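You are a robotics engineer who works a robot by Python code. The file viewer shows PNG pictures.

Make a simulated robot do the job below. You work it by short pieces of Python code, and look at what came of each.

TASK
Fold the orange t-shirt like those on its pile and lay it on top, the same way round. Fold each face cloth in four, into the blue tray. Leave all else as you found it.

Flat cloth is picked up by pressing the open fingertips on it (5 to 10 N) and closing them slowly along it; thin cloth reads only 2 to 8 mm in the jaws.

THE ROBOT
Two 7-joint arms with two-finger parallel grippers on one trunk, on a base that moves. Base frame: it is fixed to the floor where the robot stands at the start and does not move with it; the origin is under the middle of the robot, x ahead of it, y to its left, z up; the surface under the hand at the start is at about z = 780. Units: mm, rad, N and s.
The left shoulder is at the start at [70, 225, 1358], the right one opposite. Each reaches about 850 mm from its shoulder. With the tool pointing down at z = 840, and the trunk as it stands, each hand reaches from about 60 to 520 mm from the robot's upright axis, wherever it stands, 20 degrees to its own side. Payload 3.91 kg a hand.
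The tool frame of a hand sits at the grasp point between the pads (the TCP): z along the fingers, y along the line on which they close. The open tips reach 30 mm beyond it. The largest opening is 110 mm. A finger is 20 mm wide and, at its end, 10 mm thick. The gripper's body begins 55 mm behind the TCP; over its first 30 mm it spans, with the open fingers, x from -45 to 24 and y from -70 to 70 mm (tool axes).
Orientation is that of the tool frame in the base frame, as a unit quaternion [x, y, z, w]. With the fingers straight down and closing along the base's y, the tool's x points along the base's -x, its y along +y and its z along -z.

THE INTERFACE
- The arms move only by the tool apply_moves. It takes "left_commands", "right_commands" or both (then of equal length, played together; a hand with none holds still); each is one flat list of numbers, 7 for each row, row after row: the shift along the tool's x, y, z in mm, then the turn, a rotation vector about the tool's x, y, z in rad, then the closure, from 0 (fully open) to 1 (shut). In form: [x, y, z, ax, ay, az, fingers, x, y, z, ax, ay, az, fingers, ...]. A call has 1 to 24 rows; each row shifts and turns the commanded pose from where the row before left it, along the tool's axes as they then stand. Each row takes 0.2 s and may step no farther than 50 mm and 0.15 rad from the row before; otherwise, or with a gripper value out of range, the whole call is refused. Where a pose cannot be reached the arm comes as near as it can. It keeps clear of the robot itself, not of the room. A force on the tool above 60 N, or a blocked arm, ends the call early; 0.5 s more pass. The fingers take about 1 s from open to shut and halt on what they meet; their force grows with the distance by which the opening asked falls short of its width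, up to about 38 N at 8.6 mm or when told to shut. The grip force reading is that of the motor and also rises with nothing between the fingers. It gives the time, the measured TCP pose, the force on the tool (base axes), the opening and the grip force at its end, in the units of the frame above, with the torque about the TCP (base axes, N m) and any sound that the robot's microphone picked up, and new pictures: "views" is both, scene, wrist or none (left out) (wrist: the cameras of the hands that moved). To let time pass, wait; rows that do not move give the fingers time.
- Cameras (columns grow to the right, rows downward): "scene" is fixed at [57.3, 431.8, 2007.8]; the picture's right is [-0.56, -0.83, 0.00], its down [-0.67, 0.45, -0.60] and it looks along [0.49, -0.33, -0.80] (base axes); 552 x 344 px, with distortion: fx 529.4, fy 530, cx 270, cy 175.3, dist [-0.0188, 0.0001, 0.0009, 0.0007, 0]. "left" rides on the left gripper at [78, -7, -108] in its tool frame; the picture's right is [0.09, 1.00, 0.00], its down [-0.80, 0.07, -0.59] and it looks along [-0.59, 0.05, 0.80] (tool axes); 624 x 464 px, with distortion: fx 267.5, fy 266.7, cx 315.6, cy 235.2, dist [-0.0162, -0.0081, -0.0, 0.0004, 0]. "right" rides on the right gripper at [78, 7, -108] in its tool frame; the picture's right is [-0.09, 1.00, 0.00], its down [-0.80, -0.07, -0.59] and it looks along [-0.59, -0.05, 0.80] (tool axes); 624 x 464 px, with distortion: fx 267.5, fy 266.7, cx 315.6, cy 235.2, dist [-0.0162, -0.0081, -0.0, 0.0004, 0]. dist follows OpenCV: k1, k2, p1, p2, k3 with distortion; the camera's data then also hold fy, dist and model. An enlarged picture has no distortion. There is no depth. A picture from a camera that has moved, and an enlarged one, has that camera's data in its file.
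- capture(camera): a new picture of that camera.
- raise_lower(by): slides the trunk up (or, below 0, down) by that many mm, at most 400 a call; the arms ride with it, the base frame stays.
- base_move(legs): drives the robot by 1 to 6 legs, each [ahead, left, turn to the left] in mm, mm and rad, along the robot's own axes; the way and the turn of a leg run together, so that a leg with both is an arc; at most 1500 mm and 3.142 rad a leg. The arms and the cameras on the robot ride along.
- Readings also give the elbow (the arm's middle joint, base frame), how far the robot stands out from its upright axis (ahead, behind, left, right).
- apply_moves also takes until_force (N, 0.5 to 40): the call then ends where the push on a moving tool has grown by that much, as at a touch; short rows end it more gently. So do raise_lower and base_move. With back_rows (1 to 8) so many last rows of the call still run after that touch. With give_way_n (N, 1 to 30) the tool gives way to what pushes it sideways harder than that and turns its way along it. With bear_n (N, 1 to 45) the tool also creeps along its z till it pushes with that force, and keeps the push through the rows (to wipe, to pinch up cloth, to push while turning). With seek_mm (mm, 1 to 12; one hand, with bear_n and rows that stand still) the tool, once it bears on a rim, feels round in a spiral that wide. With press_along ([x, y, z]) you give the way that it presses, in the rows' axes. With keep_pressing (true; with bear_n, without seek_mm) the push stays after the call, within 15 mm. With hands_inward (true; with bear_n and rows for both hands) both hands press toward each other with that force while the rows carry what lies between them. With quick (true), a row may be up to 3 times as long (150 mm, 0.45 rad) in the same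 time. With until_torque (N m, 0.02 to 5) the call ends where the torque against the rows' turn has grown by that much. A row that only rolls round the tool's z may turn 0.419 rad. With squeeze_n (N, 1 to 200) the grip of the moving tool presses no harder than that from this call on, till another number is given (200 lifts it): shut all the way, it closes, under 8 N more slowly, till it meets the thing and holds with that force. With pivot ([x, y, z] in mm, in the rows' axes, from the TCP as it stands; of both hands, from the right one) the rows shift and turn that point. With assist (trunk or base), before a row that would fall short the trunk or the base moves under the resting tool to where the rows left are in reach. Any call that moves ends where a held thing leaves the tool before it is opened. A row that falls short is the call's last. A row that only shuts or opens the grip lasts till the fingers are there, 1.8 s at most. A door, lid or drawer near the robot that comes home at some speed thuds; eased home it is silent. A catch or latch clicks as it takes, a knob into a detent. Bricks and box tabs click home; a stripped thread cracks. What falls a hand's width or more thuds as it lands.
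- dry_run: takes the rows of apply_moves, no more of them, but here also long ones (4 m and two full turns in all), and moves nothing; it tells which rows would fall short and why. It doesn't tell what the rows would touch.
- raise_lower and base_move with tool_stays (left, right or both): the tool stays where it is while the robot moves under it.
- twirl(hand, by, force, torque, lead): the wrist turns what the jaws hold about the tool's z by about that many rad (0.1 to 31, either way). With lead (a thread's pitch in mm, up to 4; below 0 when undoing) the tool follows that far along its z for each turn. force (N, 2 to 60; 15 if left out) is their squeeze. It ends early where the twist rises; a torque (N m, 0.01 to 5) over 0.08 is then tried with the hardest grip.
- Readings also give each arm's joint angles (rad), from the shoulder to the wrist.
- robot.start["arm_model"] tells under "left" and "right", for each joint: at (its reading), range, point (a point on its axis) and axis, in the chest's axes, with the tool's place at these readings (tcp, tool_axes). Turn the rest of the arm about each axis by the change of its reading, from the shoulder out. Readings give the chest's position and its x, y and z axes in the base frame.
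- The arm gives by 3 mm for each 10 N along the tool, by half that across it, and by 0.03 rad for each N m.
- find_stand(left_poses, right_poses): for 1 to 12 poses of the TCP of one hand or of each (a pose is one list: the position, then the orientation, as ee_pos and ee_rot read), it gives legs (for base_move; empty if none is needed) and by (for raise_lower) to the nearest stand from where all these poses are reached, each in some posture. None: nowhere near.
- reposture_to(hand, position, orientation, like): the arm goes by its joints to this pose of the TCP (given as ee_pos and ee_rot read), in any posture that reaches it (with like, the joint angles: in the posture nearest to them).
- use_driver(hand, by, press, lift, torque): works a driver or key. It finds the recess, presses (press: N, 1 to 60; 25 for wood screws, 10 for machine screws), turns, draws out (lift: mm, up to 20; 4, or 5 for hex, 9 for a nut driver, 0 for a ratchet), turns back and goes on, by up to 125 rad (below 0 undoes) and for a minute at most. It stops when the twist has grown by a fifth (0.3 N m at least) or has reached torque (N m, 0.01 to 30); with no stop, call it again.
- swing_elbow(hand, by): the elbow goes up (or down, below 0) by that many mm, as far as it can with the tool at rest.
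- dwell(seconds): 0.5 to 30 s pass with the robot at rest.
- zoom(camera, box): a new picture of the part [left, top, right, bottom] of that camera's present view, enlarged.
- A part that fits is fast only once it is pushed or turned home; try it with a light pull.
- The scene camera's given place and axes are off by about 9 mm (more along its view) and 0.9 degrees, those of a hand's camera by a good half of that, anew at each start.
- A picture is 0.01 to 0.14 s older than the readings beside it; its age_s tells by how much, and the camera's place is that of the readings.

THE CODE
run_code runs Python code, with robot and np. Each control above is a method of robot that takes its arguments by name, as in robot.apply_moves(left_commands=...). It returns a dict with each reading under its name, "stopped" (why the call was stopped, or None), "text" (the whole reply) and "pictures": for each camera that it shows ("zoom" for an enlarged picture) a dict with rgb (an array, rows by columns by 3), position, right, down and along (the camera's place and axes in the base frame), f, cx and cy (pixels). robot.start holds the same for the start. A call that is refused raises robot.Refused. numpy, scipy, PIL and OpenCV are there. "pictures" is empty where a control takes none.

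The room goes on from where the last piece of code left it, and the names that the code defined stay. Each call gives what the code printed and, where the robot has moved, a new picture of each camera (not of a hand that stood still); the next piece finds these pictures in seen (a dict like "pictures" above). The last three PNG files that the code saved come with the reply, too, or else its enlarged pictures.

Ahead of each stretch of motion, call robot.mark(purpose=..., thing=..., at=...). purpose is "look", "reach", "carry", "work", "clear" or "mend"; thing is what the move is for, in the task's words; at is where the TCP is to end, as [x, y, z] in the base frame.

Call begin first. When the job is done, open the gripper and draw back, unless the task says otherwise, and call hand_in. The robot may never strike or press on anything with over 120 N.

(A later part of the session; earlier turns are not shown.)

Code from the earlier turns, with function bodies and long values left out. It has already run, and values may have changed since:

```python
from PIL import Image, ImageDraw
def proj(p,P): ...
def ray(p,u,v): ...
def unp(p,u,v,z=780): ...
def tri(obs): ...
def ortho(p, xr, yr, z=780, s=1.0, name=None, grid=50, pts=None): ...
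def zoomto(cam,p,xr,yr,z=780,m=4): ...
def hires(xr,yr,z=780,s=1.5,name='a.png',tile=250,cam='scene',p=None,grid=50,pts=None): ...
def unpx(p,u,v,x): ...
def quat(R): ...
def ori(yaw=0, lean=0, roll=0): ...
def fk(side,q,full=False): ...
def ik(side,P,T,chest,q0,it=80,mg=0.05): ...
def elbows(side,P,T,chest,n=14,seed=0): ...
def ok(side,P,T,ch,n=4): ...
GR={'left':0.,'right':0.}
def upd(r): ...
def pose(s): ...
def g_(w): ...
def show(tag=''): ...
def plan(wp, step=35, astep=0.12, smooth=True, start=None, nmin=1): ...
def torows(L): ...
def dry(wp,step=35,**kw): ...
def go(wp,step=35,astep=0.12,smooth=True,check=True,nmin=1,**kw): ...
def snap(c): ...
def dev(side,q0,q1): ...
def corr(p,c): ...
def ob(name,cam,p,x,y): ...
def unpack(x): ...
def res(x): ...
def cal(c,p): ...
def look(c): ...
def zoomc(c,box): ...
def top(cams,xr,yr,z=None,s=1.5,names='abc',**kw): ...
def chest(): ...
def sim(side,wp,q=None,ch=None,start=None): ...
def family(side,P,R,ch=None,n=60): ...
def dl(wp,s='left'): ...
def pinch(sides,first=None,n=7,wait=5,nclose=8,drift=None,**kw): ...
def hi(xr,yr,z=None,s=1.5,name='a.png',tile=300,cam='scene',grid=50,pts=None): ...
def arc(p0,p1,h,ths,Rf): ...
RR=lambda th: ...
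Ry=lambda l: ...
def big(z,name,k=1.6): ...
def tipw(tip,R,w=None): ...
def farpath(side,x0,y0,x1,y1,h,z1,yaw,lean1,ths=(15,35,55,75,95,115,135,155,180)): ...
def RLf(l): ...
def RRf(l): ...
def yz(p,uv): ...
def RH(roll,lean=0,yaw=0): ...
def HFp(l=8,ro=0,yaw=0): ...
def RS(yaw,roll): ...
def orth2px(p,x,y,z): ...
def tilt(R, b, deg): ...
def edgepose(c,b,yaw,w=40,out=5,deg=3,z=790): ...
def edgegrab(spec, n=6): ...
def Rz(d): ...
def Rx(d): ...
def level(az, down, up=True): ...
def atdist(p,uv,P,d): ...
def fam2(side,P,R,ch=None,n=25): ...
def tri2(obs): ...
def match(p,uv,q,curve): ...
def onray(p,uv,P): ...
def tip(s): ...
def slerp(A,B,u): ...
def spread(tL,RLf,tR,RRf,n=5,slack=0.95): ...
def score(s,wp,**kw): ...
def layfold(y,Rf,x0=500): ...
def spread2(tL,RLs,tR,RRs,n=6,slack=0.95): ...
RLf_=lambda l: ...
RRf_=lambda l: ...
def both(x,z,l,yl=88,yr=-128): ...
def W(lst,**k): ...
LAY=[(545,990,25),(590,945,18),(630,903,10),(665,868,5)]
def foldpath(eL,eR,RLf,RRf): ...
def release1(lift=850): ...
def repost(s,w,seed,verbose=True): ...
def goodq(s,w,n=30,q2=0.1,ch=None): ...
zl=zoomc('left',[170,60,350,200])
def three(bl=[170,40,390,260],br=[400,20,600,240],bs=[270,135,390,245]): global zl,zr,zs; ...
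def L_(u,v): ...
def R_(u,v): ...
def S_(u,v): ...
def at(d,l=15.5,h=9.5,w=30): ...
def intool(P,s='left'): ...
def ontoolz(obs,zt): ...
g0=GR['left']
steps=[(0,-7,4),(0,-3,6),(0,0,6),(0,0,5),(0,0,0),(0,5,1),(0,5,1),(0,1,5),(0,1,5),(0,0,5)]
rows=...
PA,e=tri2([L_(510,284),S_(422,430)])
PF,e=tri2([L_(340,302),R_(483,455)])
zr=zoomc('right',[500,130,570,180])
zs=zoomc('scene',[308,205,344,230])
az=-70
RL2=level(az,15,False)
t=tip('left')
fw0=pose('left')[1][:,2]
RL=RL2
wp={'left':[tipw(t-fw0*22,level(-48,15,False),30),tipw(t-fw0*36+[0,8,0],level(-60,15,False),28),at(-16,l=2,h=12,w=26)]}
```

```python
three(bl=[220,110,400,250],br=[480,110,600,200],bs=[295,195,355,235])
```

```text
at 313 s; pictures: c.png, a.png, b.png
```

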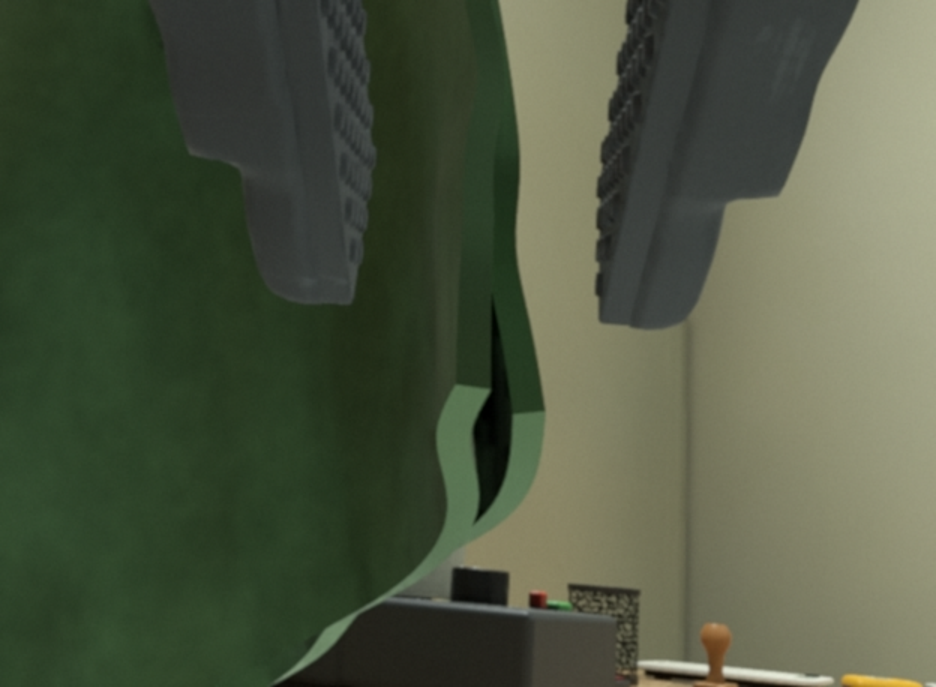

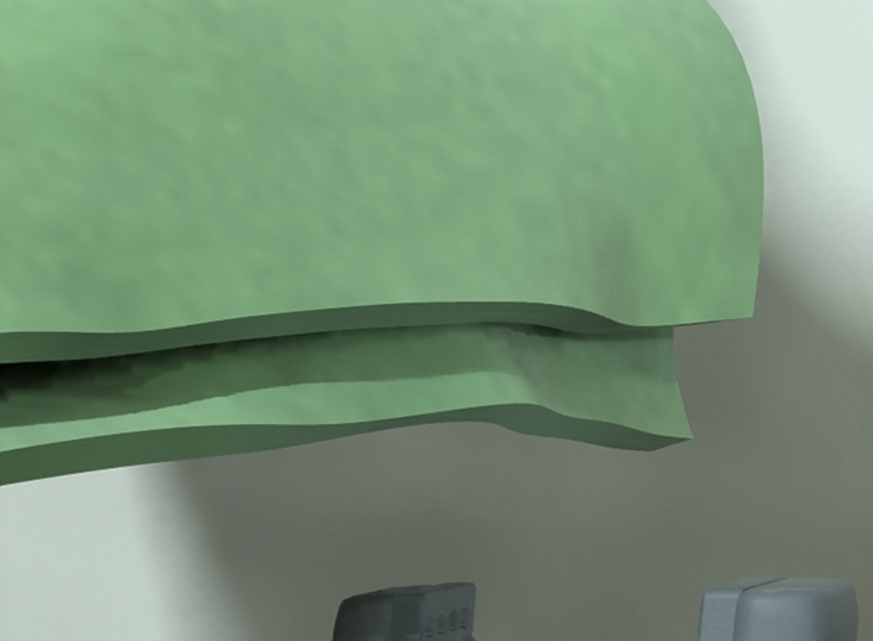

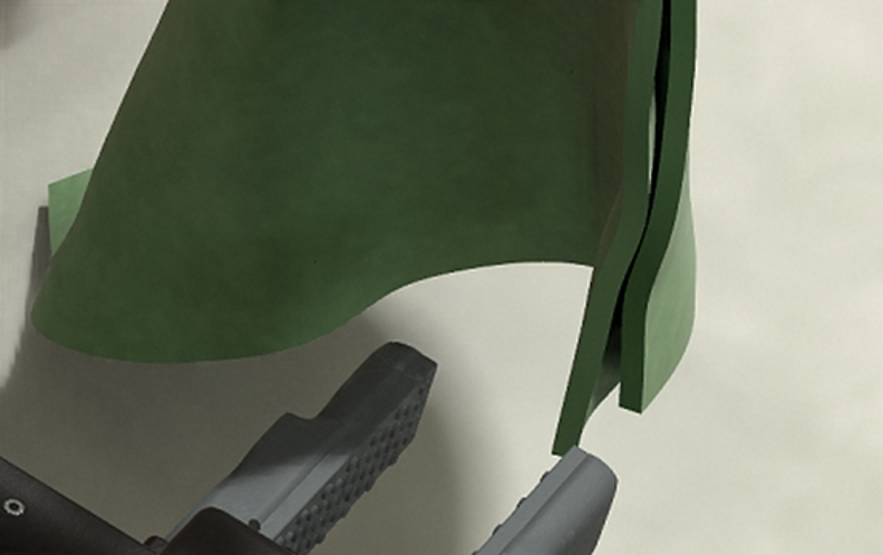

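```python
p,R=pose('left')
for n,o in (('A in',[L_(491,388),R_(693,438)]),('A out',[L_(455,385),R_(650,451)]),('A out s',[L_(455,385),S_(553,454)]),('B out',[L_(544,411),R_(753,317)]),('B out s',[L_(544,411),S_(641,413)]),('B in s',[L_(512,413),S_(620,407)]),('fin',[L_(600,322),R_(775,580)]),('fin2',[L_(352,304),R_(475,583)])):
    P,e=tri2(o);print(n,np.round(P,1),e,intool(P))
print('upper edge A', [intool(match(zl,L_(*q)[1:],zr,[R_(*c)[1:] for c in ((650,451),(590,441),(520,433),(480,421),(400,427),(300,443),(150,463))])[0]) for q in ((458,330),(461,260),(463,180))])
```

```text
A in [525.6 -81.1 897.5] [14.0, 19.5] [12.5 -3.4 18.7]
A out [529.2 -78.1 897.2] [14.6, 19.6] [13.2  0.9 17.2]
A out s [527.1 -80.7 897. ] [30.0, 20.1] [13.  -1.9 18.9]
B out [524.9 -97.9 897.6] [7.9, 12.7] [ 8.5 -9.8 33.7]
B out s [523.3 -99.7 897.2] [18.7, 13.5] [  8.5 -11.9  34.8]
B in s [526.8 -97.6 896.5] [19.9, 14.4] [ 9.4 -7.8 34.3]
fin [509.5 -68.2 903.6] [8.7, 11.3] [ 11.2 -14.2   0. ]
fin2 [537.2 -58.4 903.7] [1.5, 1.5] [11.  15.2  0.2]
upper edge A [array([ 3.7,  3.9, 20. ]), array([-6.9,  4.2, 20.9]), array([-20.7,   5. ,  22.7])]
at 313 s; pictures: none, as the robot has not moved
```

```python
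g0=GR['left']
rows=[0,1,14,0,0,0,g0, 0,0.5,12,0,0,0,g0, 0,0,6,0,0,0,g0, 0,0,0,0,0,0,g0, 0,0,0,0,0,0,1]
r=upd(robot.apply_moves(left_commands=[float(x) for x in rows]));GR['left']=1.;show();three(bl=[220,110,400,250],br=[480,110,600,200],bs=[295,195,355,235])
```

```text
t 314.9 stop None base [102.0, -97.0, -0.001] chest [ 104.8  -91.5 1377.7]
   left [525.7 -67.7 913.4] z-axis [0.33, -0.91, -0.26] w 2.6 gf 38.1 F [-1.7, -2.2, -3.6] elb [233.0, 312.0, 1145.0] q [0.21, 0.7, -0.96, 1.52, -0.33, 0.39, 0.38]
   right [ 570.5 -124.1 1152.4] z-axis [0.79, -0.0, -0.62] w 2.6 gf 5.8 F [-1.6, -0.3, 2.7] elb [316.0, -425.0, 1138.0] q [0.5, 0.42, -0.84, 2.2, -0.75, -1.65, 0.09]
at 315 s; pictures: scene, left, c.png, a.png, b.png
```

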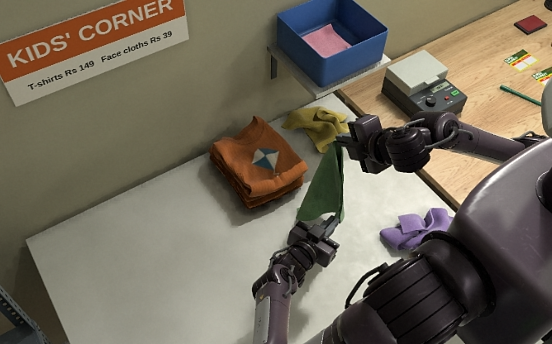

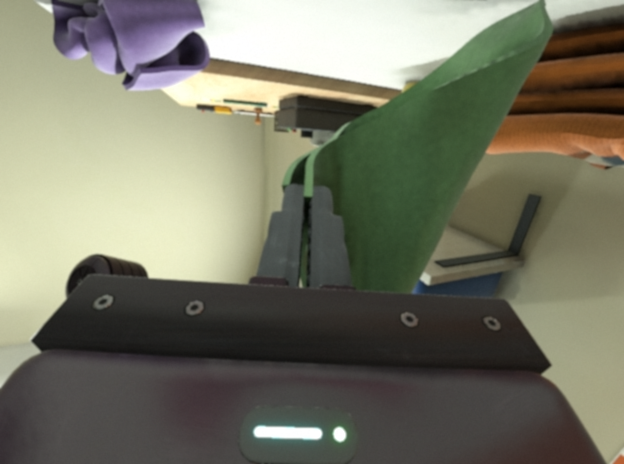

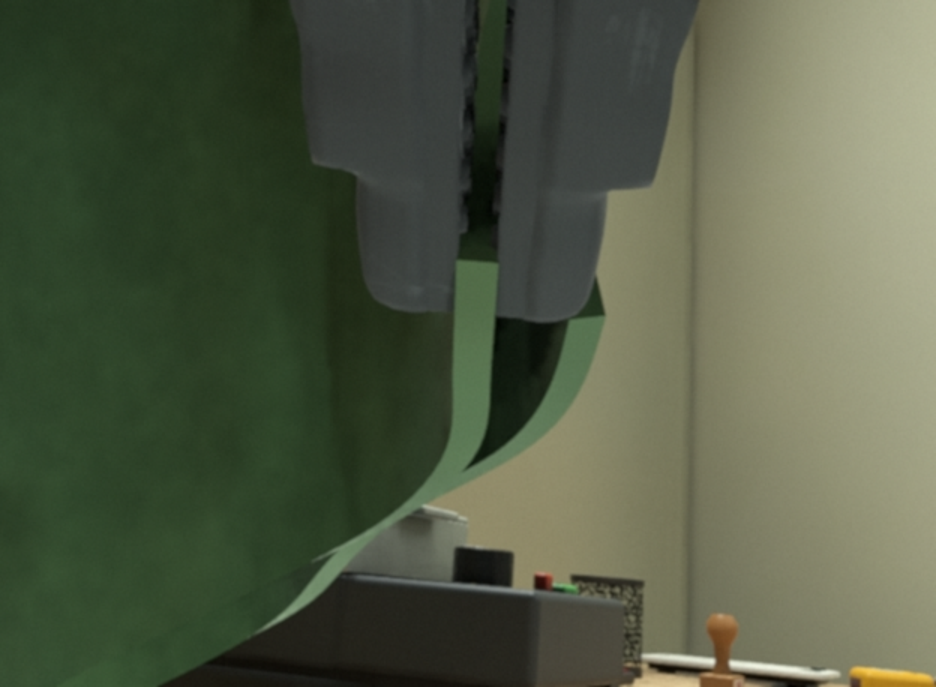

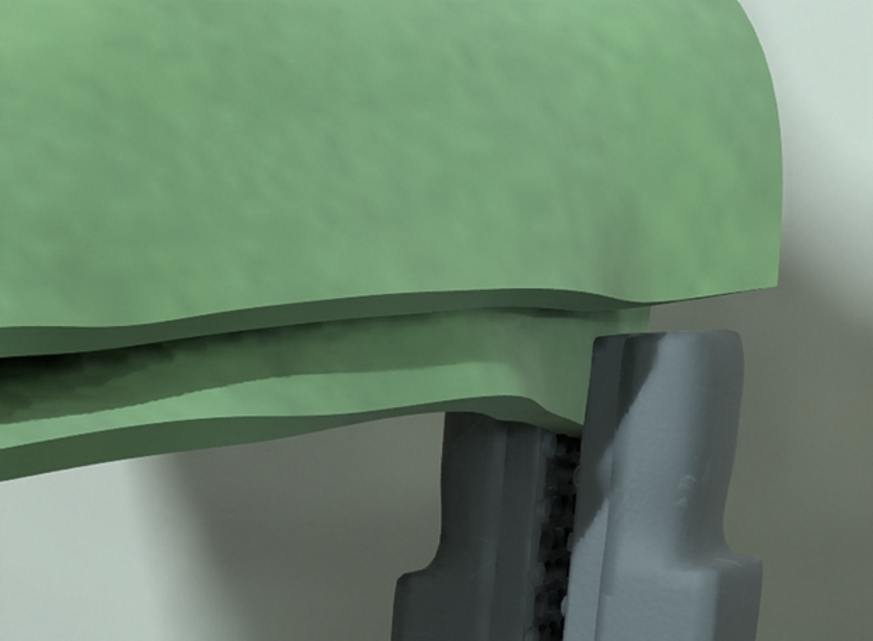

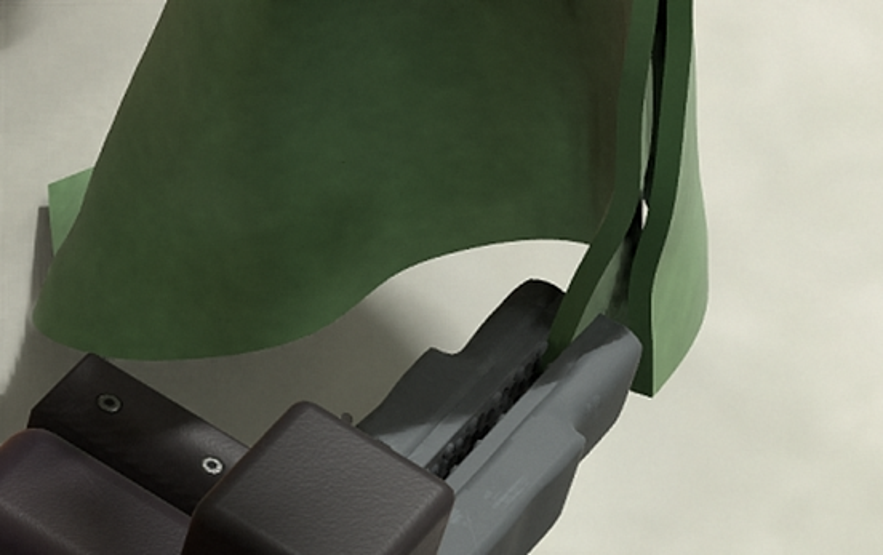

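```python
print(np.linalg.norm(tip('left')-tip('right')))
RLf_=lambda l:Ry(l)@Rx(-3)@ori(-90)
RRf_=lambda l:Ry(l)@Rx(8)@ori(90)
for yc in (-25,-50):
    yl,yr=yc+116,yc-116
    sp=spread2([520,yl,1075],[RLf_(32)],[520,yr,1075],[RRf_(40)])
    lay=W(LAY,yl=yl,yr=yr);fo=W([(620,885,10),(575,862,16),(555,820,24),(548,798,28)],yl=yl,yr=yr)
    full={s:sp[s]+lay[s]+fo[s] for s in sp}
    for s in sp: print(yc,s,score(s,sp[s]),'|',score(s,full[s]))
    print(dry(sp)[:250]);print(dry(full)[:300])
```

```text
237.51957831624262
-25 left err 0 marg 0.00(j5) q2min 0.69 elbY 310..407 end [0.86, 1.07, -1.0, 2.41, -1.47, -0.77, 1.1] | err 0 marg 0.00(j5) q2min 0.48 elbY 252..408 end [0.55, 0.86, -1.44, 1.67, -0.22, -0.75, 0.08]
-25 right err 0 marg 0.15(j4) q2min 0.39 elbY -434..-421 end [0.06, 0.43, -0.6, 2.36, -0.73, -1.5, -0.12] | err 0 marg 0.15(j4) q2min -0.08 elbY -433..-290 end [0.13, 0.44, -0.95, 1.57, -0.04, -0.9, -0.53]
every row is in reach
every row is in reach
-50 left err 0 marg 0.00(j5) q2min 0.69 elbY 310..399 end [1.16, 0.98, -1.32, 2.39, -1.47, -0.76, 1.28] | err 0 marg 0.00(j5) q2min 0.45 elbY 242..399 end [0.77, 0.79, -1.72, 1.66, -0.24, -0.77, 0.28]
-50 right err 0 marg 0.12(j4) q2min 0.39 elbY -436..-423 end [-0.05, 0.43, -0.46, 2.4, -0.74, -1.44, -0.21] | err 0 marg 0.11(j4) q2min -0.08 elbY -434..-292 end [0.05, 0.45, -0.83, 1.6, -0.06, -0.88, -0.61]
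every row is in reach
every row is in reach
at 315 s; pictures: scene
```

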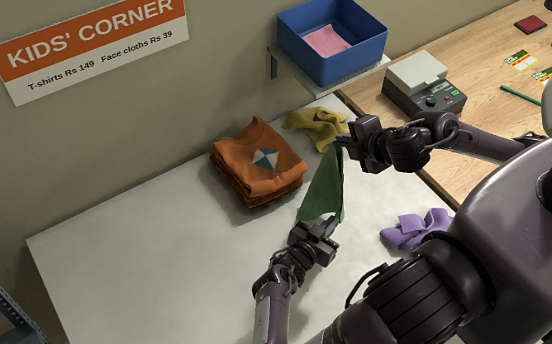

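```python
yl,yr=91,-141
sp=spread2([520,yl,1066],[RLf_(32)],[520,yr,1062],[RRf_(38)])
robot.mark(purpose='work',thing='green face cloth',at=[float(x) for x in sp['left'][-1][0]])
r=go(sp,step=30,astep=.1);show()
```

```text
t 318.9 stop None base [102.0, -97.0, -0.001] chest [ 104.4  -91.5 1376.8]
   left [ 504.    92.4 1091.9] z-axis [0.53, -0.06, -0.84] w 2.6 gf 38.1 F [0.2, -3.1, -2.2] elb [294.0, 387.0, 1274.0] q [0.8, 1.06, -0.97, 2.41, -1.45, -0.81, 1.08]
   right [ 502.9 -145.6 1085.4] z-axis [0.61, 0.14, -0.78] w 2.6 gf 5.8 F [0.4, 0.4, 2.2] elb [192.0, -422.0, 1096.0] q [0.02, 0.39, -0.55, 2.34, -0.77, -1.48, -0.15]
at 319 s; pictures: scene, right, left
```

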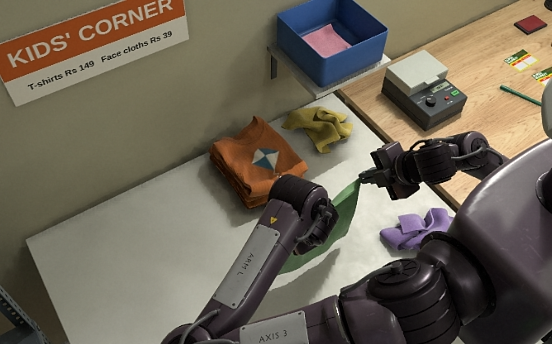

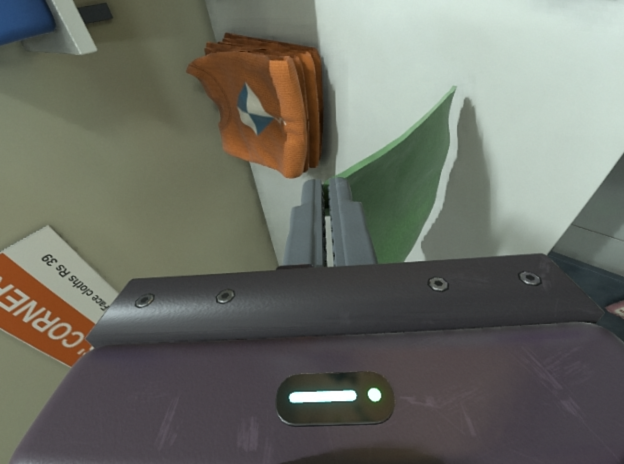

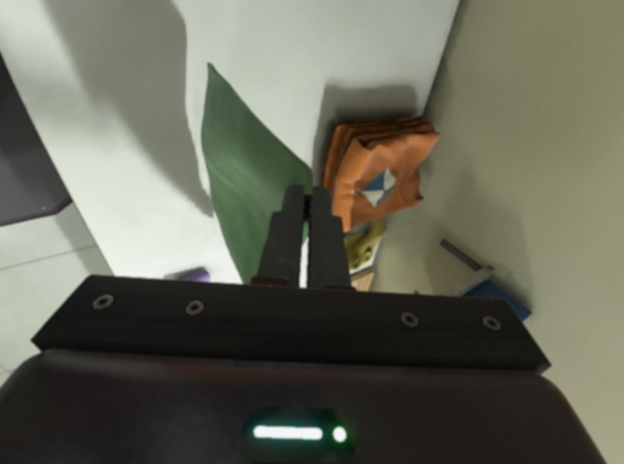

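```python
zs=zoomc('scene',[230,150,380,270]);big(zs,'b.png',1.6)
Image.fromarray(look('left')['rgb']).save('a.png');Image.fromarray(look('right')['rgb']).save('c.png')
```

```text
at 321 s; pictures: b.png, a.png, c.png
```

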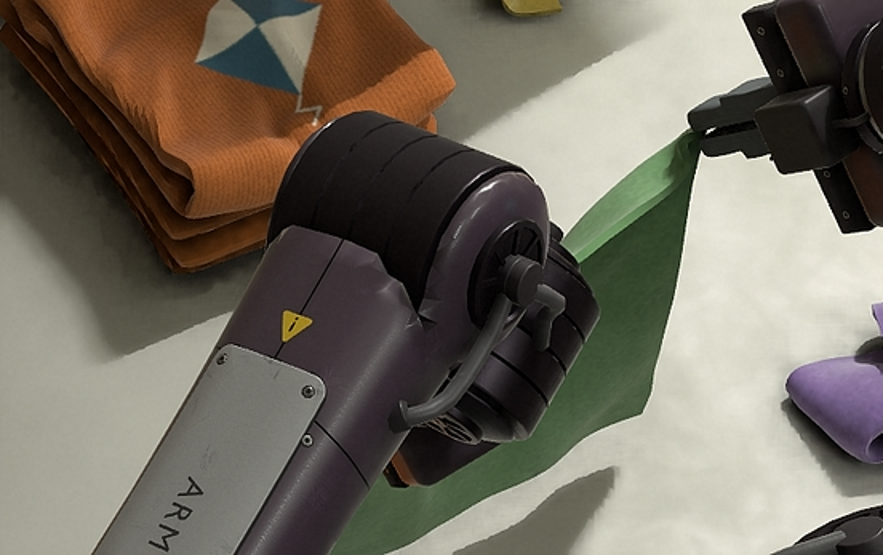

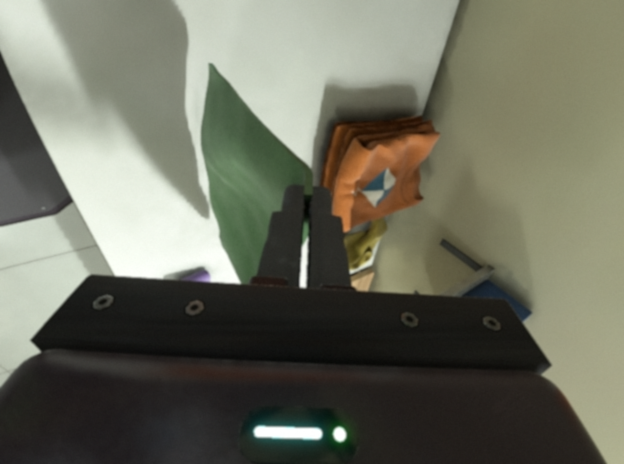

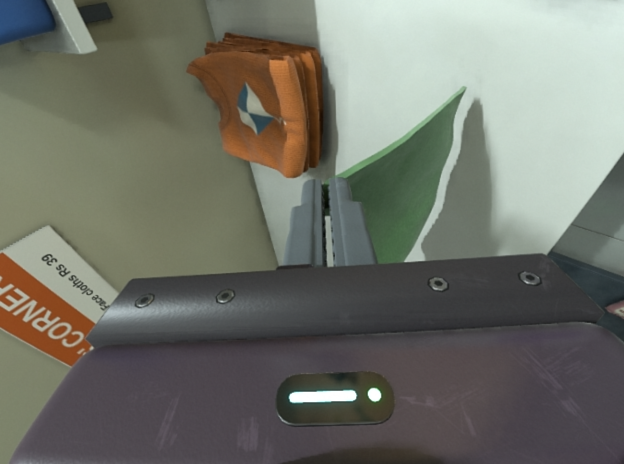

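```python
pr=look('right');pl=look('left');ps=look('scene')
print('BR',tri2([S_(643,413),(pr,465,88)]))
zs=zoomc('scene',[250,240,310,290]);big(zs,'b.png',1.6)
for z in (800,810,820): print(z,unp(pl,211,64,z))
print(tip('left'),tip('right'))
```

```text
BR (array([ 510.8, -132.9,  812. ]), [4.2, 3.9])
800 [545.9 119.6 800. ]
810 [543.3 121.1 810. ]
820 [540.7 122.6 820. ]
[ 520.    90.7 1066.6] [ 521.2 -141.4 1062. ]
at 322 s; pictures: b.png
```

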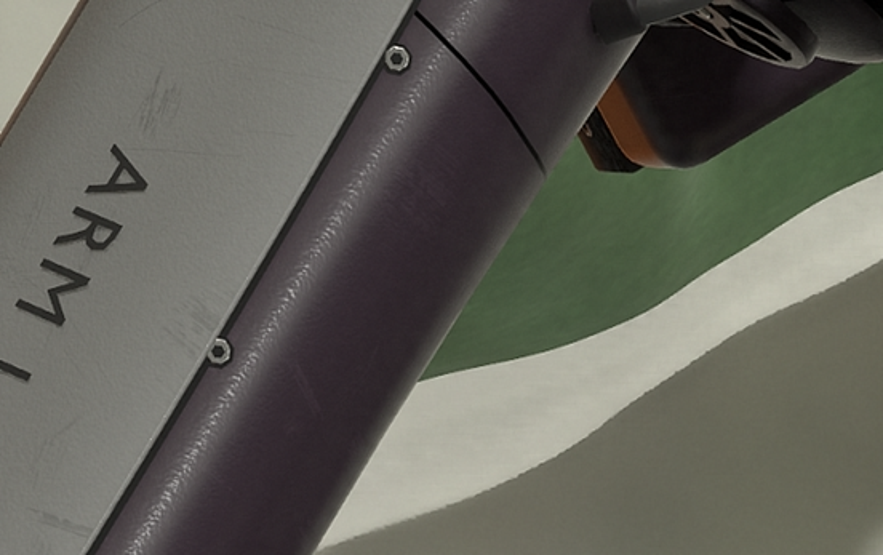

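```python
zl=zoomc('left',[130,0,290,120]);big(zl,'a.png',1.4)
zr=zoomc('right',[410,50,530,140]);big(zr,'c.png',1.4)
```

```text
at 322 s; pictures: a.png, c.png
```

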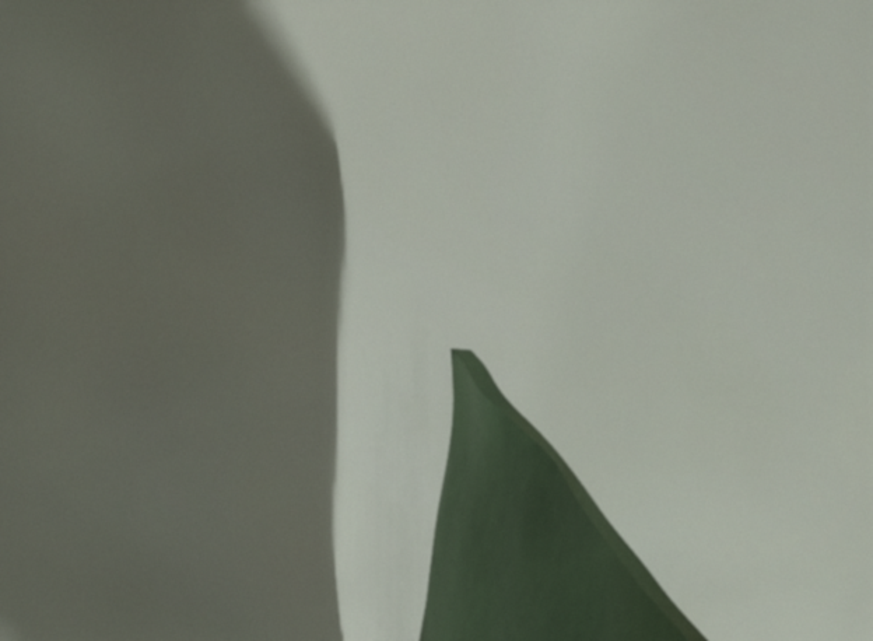

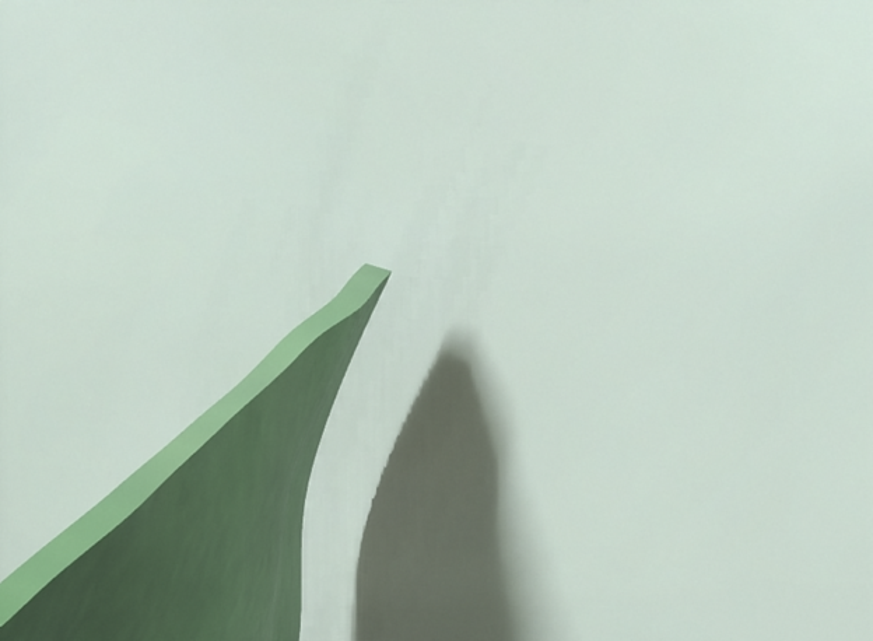

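```python
sR=unp(*R_(455,335),782);sL=unp(zl,335/1.4,140/1.4,782);print(sR,sL)
# light direction from the right corner, as a function of its assumed height
for zc in (806,812,818):
    P=unp(*R_(380,268),zc);d=(P-sR)/(zc-782);best=min((np.linalg.norm(unp(zl,461/1.4,350/1.4,z)-(sL+d*(z-782))),z) for z in np.arange(790,880));print(zc,np.round(P),np.round(d,2),best,np.round(unp(zl,461/1.4,350/1.4,best[1])))
```

```text
[ 508.4 -115.7  782. ] [531.5 156.7 782. ]
806 [ 518. -132.  806.] [ 0.4 -0.7  1. ] (np.float64(8.402438367246528), np.int64(823)) [542. 124. 823.]
812 [ 517. -134.  812.] [ 0.3 -0.6  1. ] (np.float64(6.183922063467155), np.int64(830)) [540. 125. 830.]
818 [ 516. -135.  818.] [ 0.2 -0.5  1. ] (np.float64(4.262850195676364), np.int64(835)) [539. 126. 835.]
at 322 s; pictures: none, as the robot has not moved
```

```python
def W2(lst,yl,yr,dL=(0,0),dR=(0,0)):
    return {'left':[tipw([x+dL[0]*u,yl,z+dL[1]*(1-u*.6)],RLf_(l)) for (x,z,l),u in zip(lst,np.linspace(0,1,len(lst)))],
            'right':[tipw([x+dR[0]*u,yr,z+dR[1]*(1-u*.6)],RRf_(l)) for (x,z,l),u in zip(lst,np.linspace(0,1,len(lst)))]}
LAY2=[(524,1016,28)]+LAY
lay=W2(LAY2,yl,yr,dL=(0,2),dR=(9,14))
for s in lay: print(score(s,lay[s]))
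robot.mark(purpose='work',thing='green face cloth',at=[float(x) for x in lay['left'][-1][0]])
r=go(lay,step=22);show()
top(['left','right'],(460,720),(-200,160),s=2.4,names='ac',grid=50,z=785)
hi((460,720),(-200,160),s=2.4,name='b.png',z=785)
```

```text
err 0 marg 0.03(j5) q2min 0.47 elbY 251..386 end [0.92, 0.47, -1.13, 1.02, -1.22, -0.51, 0.29]
err 0 marg 0.19(j4) q2min -0.10 elbY -422..-285 end [0.49, -0.09, -0.18, 1.04, -0.68, -1.38, -0.7]
 t 325.5 stop None base [102.0, -97.0, -0.001] chest [ 106.2  -91.1 1377.2]
   left [661.3  93.3 898.7] z-axis [0.09, -0.05, -0.99] w 2.6 gf 37.9 F [-0.6, -1.8, -4.4] elb [396.0, 259.0, 1223.0] q [0.94, 0.5, -1.18, 1.07, -1.22, -0.49, 0.34]
   right [ 670.8 -144.5  904.3] z-axis [0.09, 0.14, -0.99] w 2.6 gf 5.7 F [-2.2, 0.7, -0.2] elb [323.0, -285.0, 1120.0] q [0.47, -0.1, -0.18, 1.07, -0.68, -1.4, -0.7]
at 326 s; pictures: scene, right, left, a.png, c.png, b.png
```

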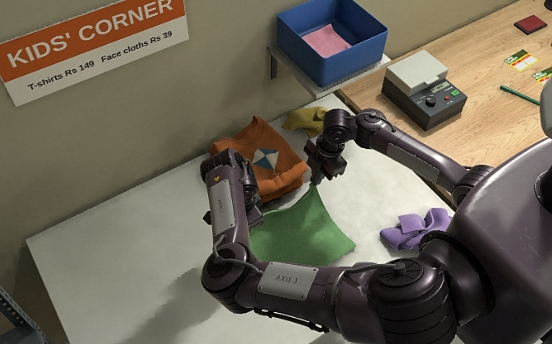

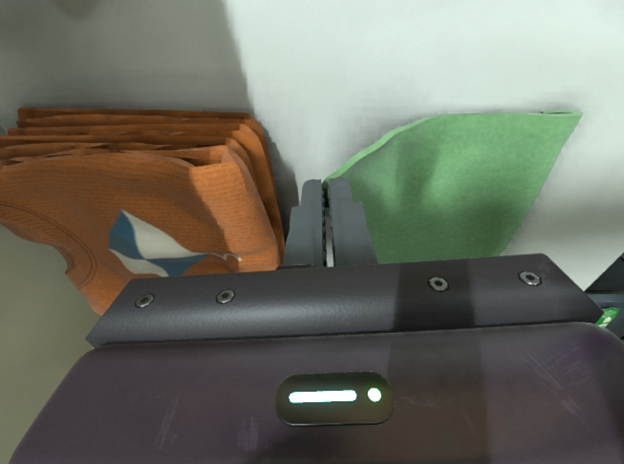

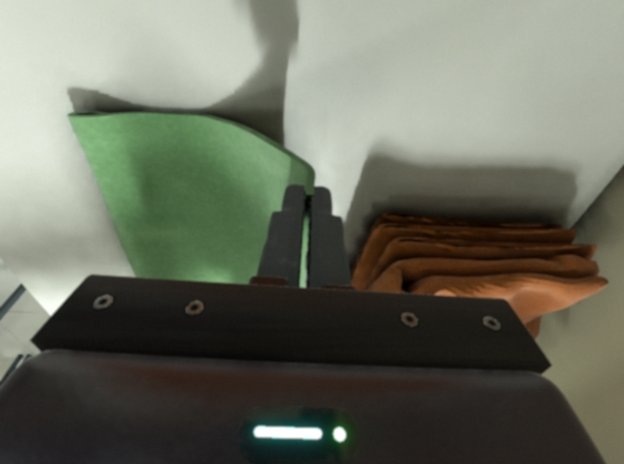

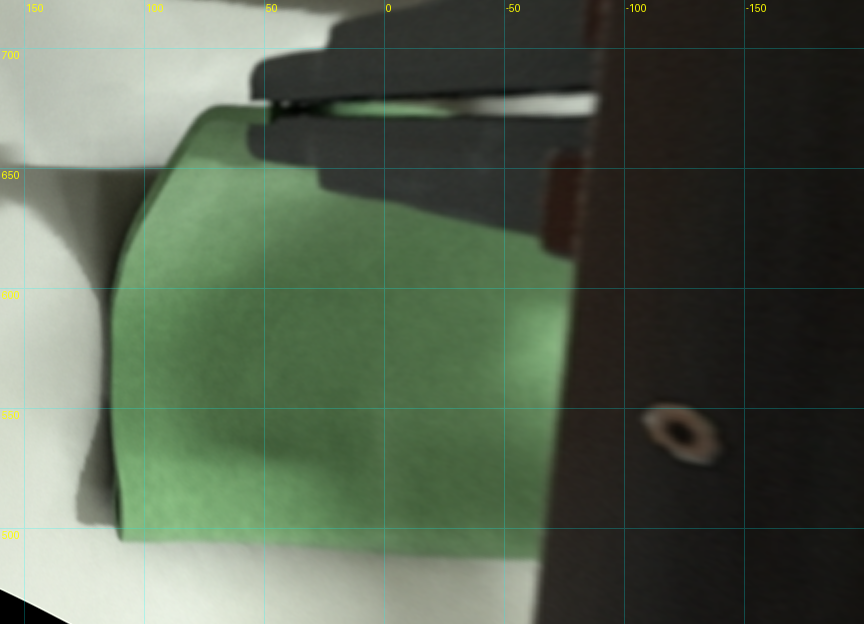

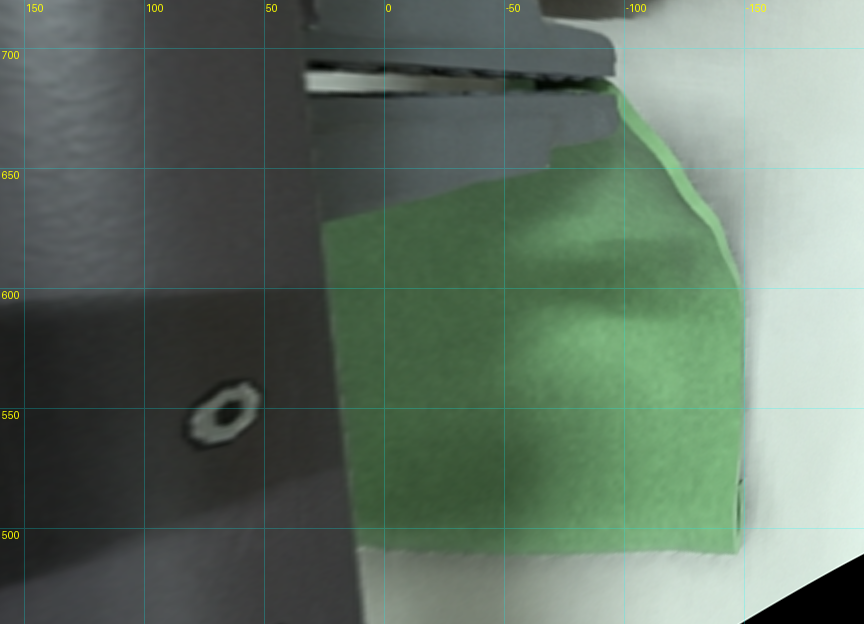

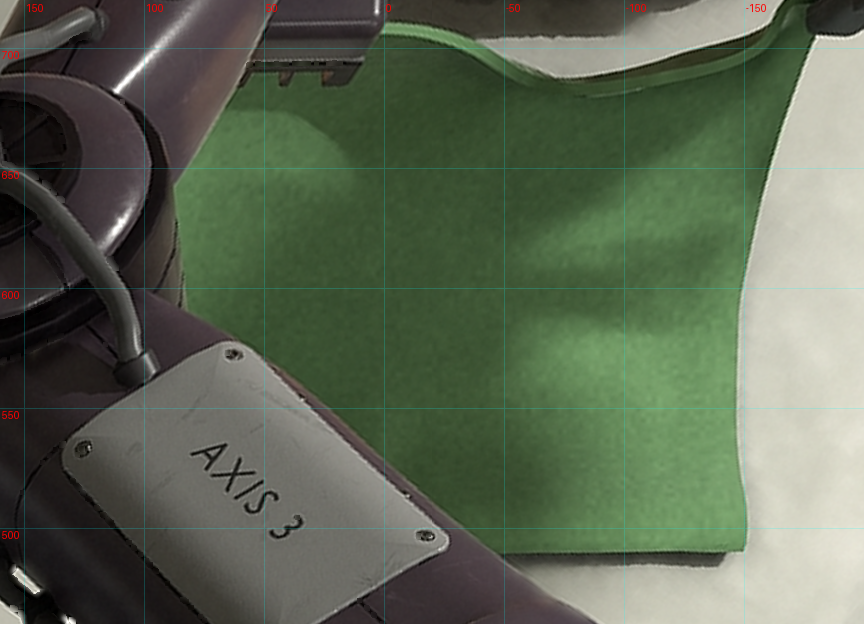

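```python
zl=zoomc('left',[55,75,175,165]);big(zl,'a.png',1.4)
zr=zoomc('right',[490,80,600,160]);big(zr,'c.png',1.4)
zs=zoomc('scene',[320,225,370,270]);big(zs,'b.png',1.6)
```

```text
at 326 s; pictures: a.png, c.png, b.png
```

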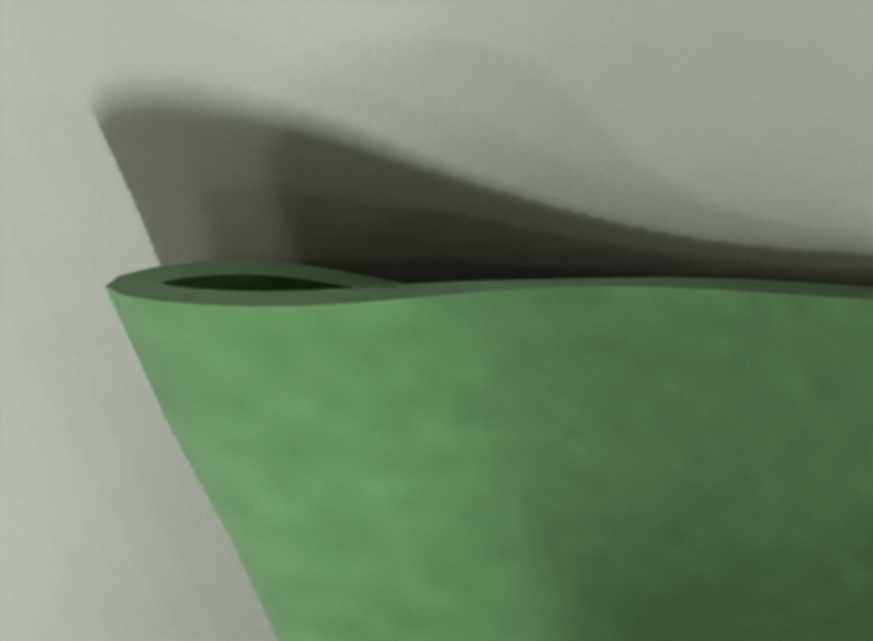

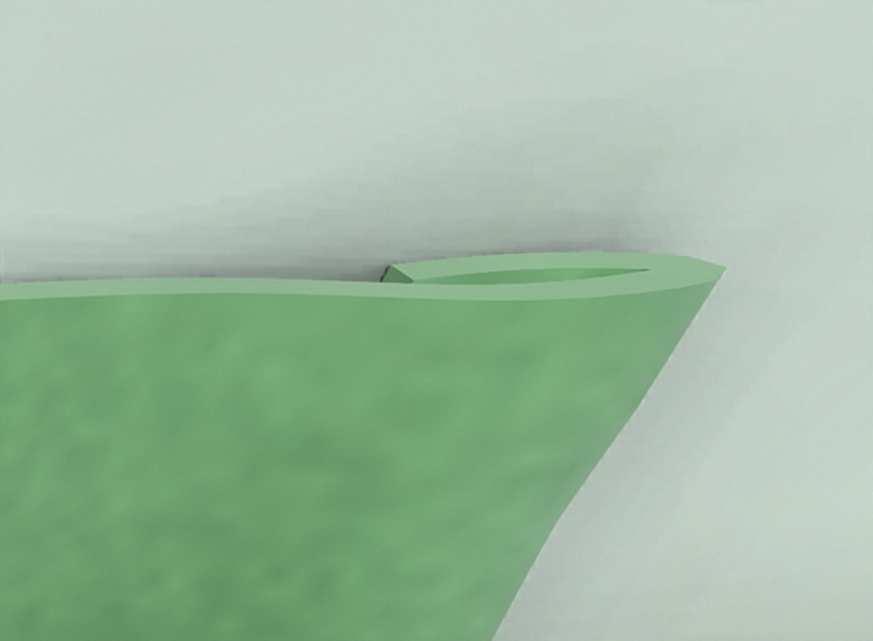

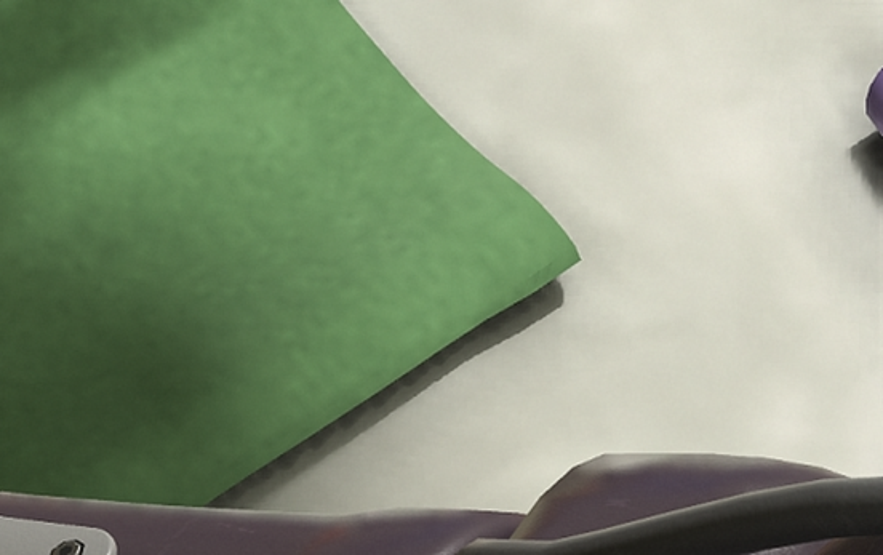

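```python
up_={'left':[tipw([x-6,yl,z-11],RLf_(l)) for x,z,l in ((648,935,10),(615,990,18),(588,1023,24))],'right':[tipw([x,yr,z],RRf_(l)) for x,z,l in ((648,935,10),(615,990,20),(588,1023,28))]}
robot.mark(purpose='mend',thing='green face cloth',at=[float(x) for x in up_['left'][-1][0]])
r=go(up_,step=25);show()
zs=zoomc('scene',[260,180,380,280]);big(zs,'b.png',1.6)
```

```text
t 328.5 stop None base [102.0, -97.0, -0.001] chest [ 105.   -90.9 1378. ]
   left [ 569.9   92.  1039.9] z-axis [0.4, -0.05, -0.91] w 2.6 gf 37.5 F [1.2, -0.7, -2.3] elb [329.0, 364.0, 1269.0] q [0.92, 0.94, -1.13, 2.03, -1.31, -0.69, 0.84]
   right [ 573.  -145.3 1049.8] z-axis [0.46, 0.14, -0.88] w 2.6 gf 5.8 F [-0.8, 0.0, -0.9] elb [204.0, -317.0, 1080.0] q [0.05, 0.02, -0.29, 2.01, -0.82, -1.54, -0.48]
at 329 s; pictures: scene, right, left, b.png
```

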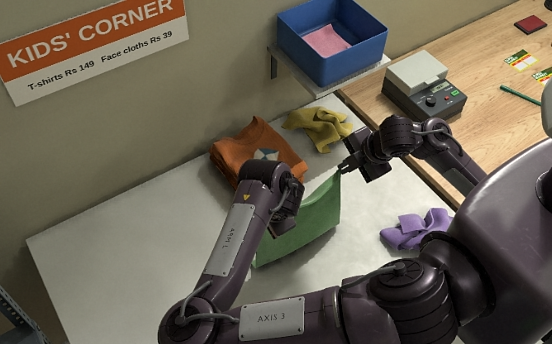

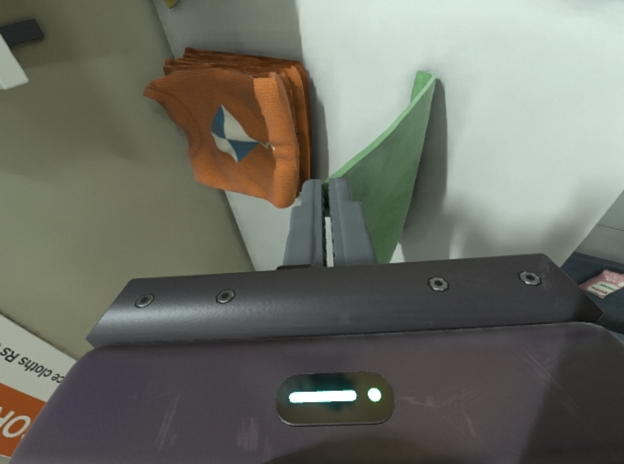

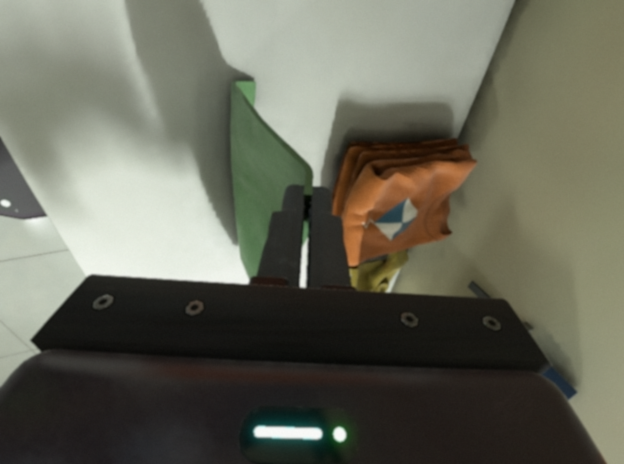

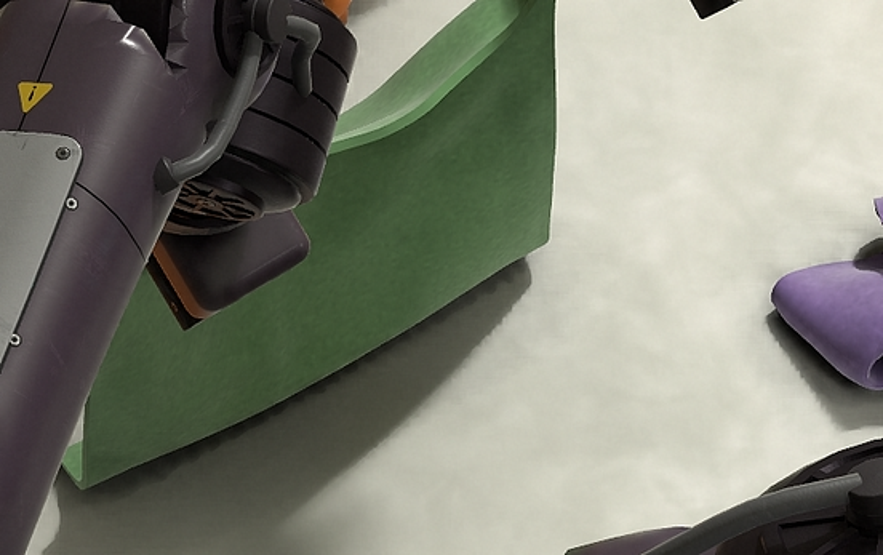

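```python
bk={'left':[tipw([x-4,yl,z-11],RLf_(l)) for x,z,l in ((570,1052,26),(530,1062,29),(495,1058,30))],'right':[tipw([x,yr,z],RRf_(l)) for x,z,l in ((570,1052,31),(530,1062,35),(495,1058,36))]}
for s in bk: print(score(s,bk[s]))
r=go(bk,step=16);show()
```

```text
err 0 marg 0.07(j4) q2min 0.94 elbY 363..393 end [0.85, 1.12, -1.14, 2.44, -1.36, -0.82, 1.08]
err 0 marg 0.14(j4) q2min 0.00 elbY -417..-313 end [-0.04, 0.37, -0.54, 2.37, -0.82, -1.52, -0.11]
 t 331.4 stop None base [102.0, -97.0, -0.001] chest [ 104.   -91.2 1377.7]
   left [ 476.6   92.5 1073.3] z-axis [0.49, -0.06, -0.87] w 2.3 gf 38.1 F [-1.2, -1.3, -3.5] elb [297.0, 395.0, 1304.0] q [1.0, 1.13, -1.27, 2.45, -1.34, -0.8, 1.13]
   right [ 478.7 -145.5 1081.7] z-axis [0.58, 0.14, -0.8] w 2.6 gf 5.9 F [-0.9, -0.5, 1.7] elb [172.0, -413.0, 1093.0] q [-0.05, 0.36, -0.52, 2.38, -0.88, -1.52, -0.08]
at 331 s; pictures: scene, right, left
```

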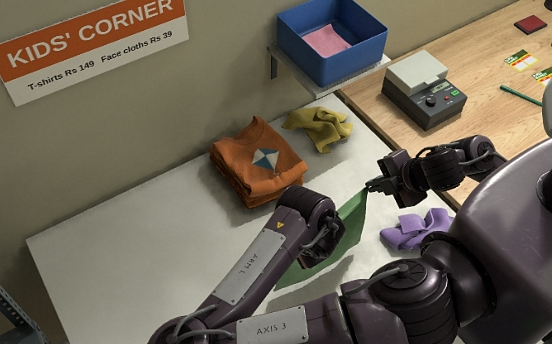

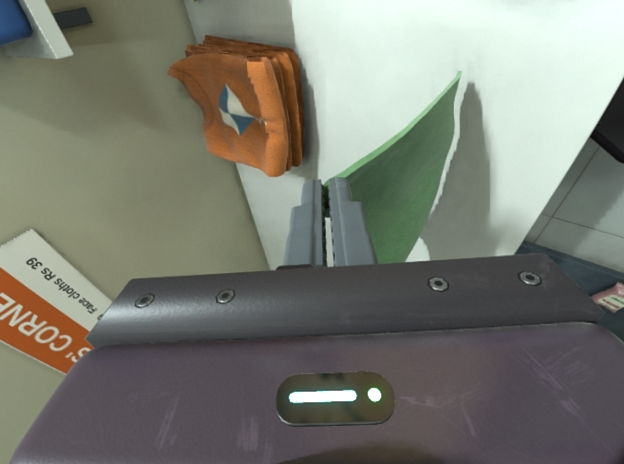

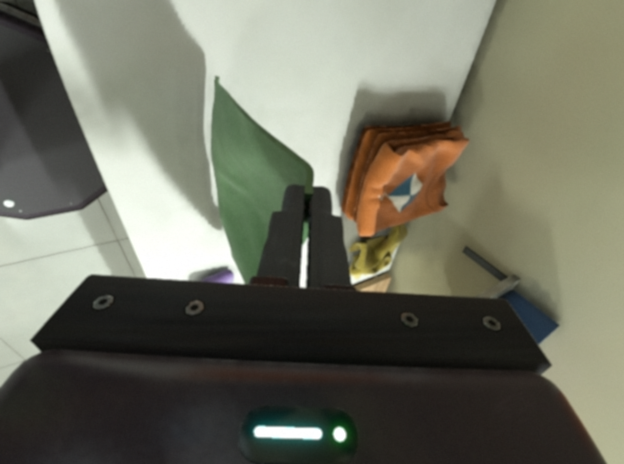

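```python
zs=zoomc('scene',[260,190,380,290]);big(zs,'b.png',1.6)
zl=zoomc('left',[130,20,310,155]);big(zl,'a.png',1.4)
zr=zoomc('right',[380,40,540,160]);big(zr,'c.png',1.4)
```

```text
at 333 s; pictures: b.png, a.png, c.png
```

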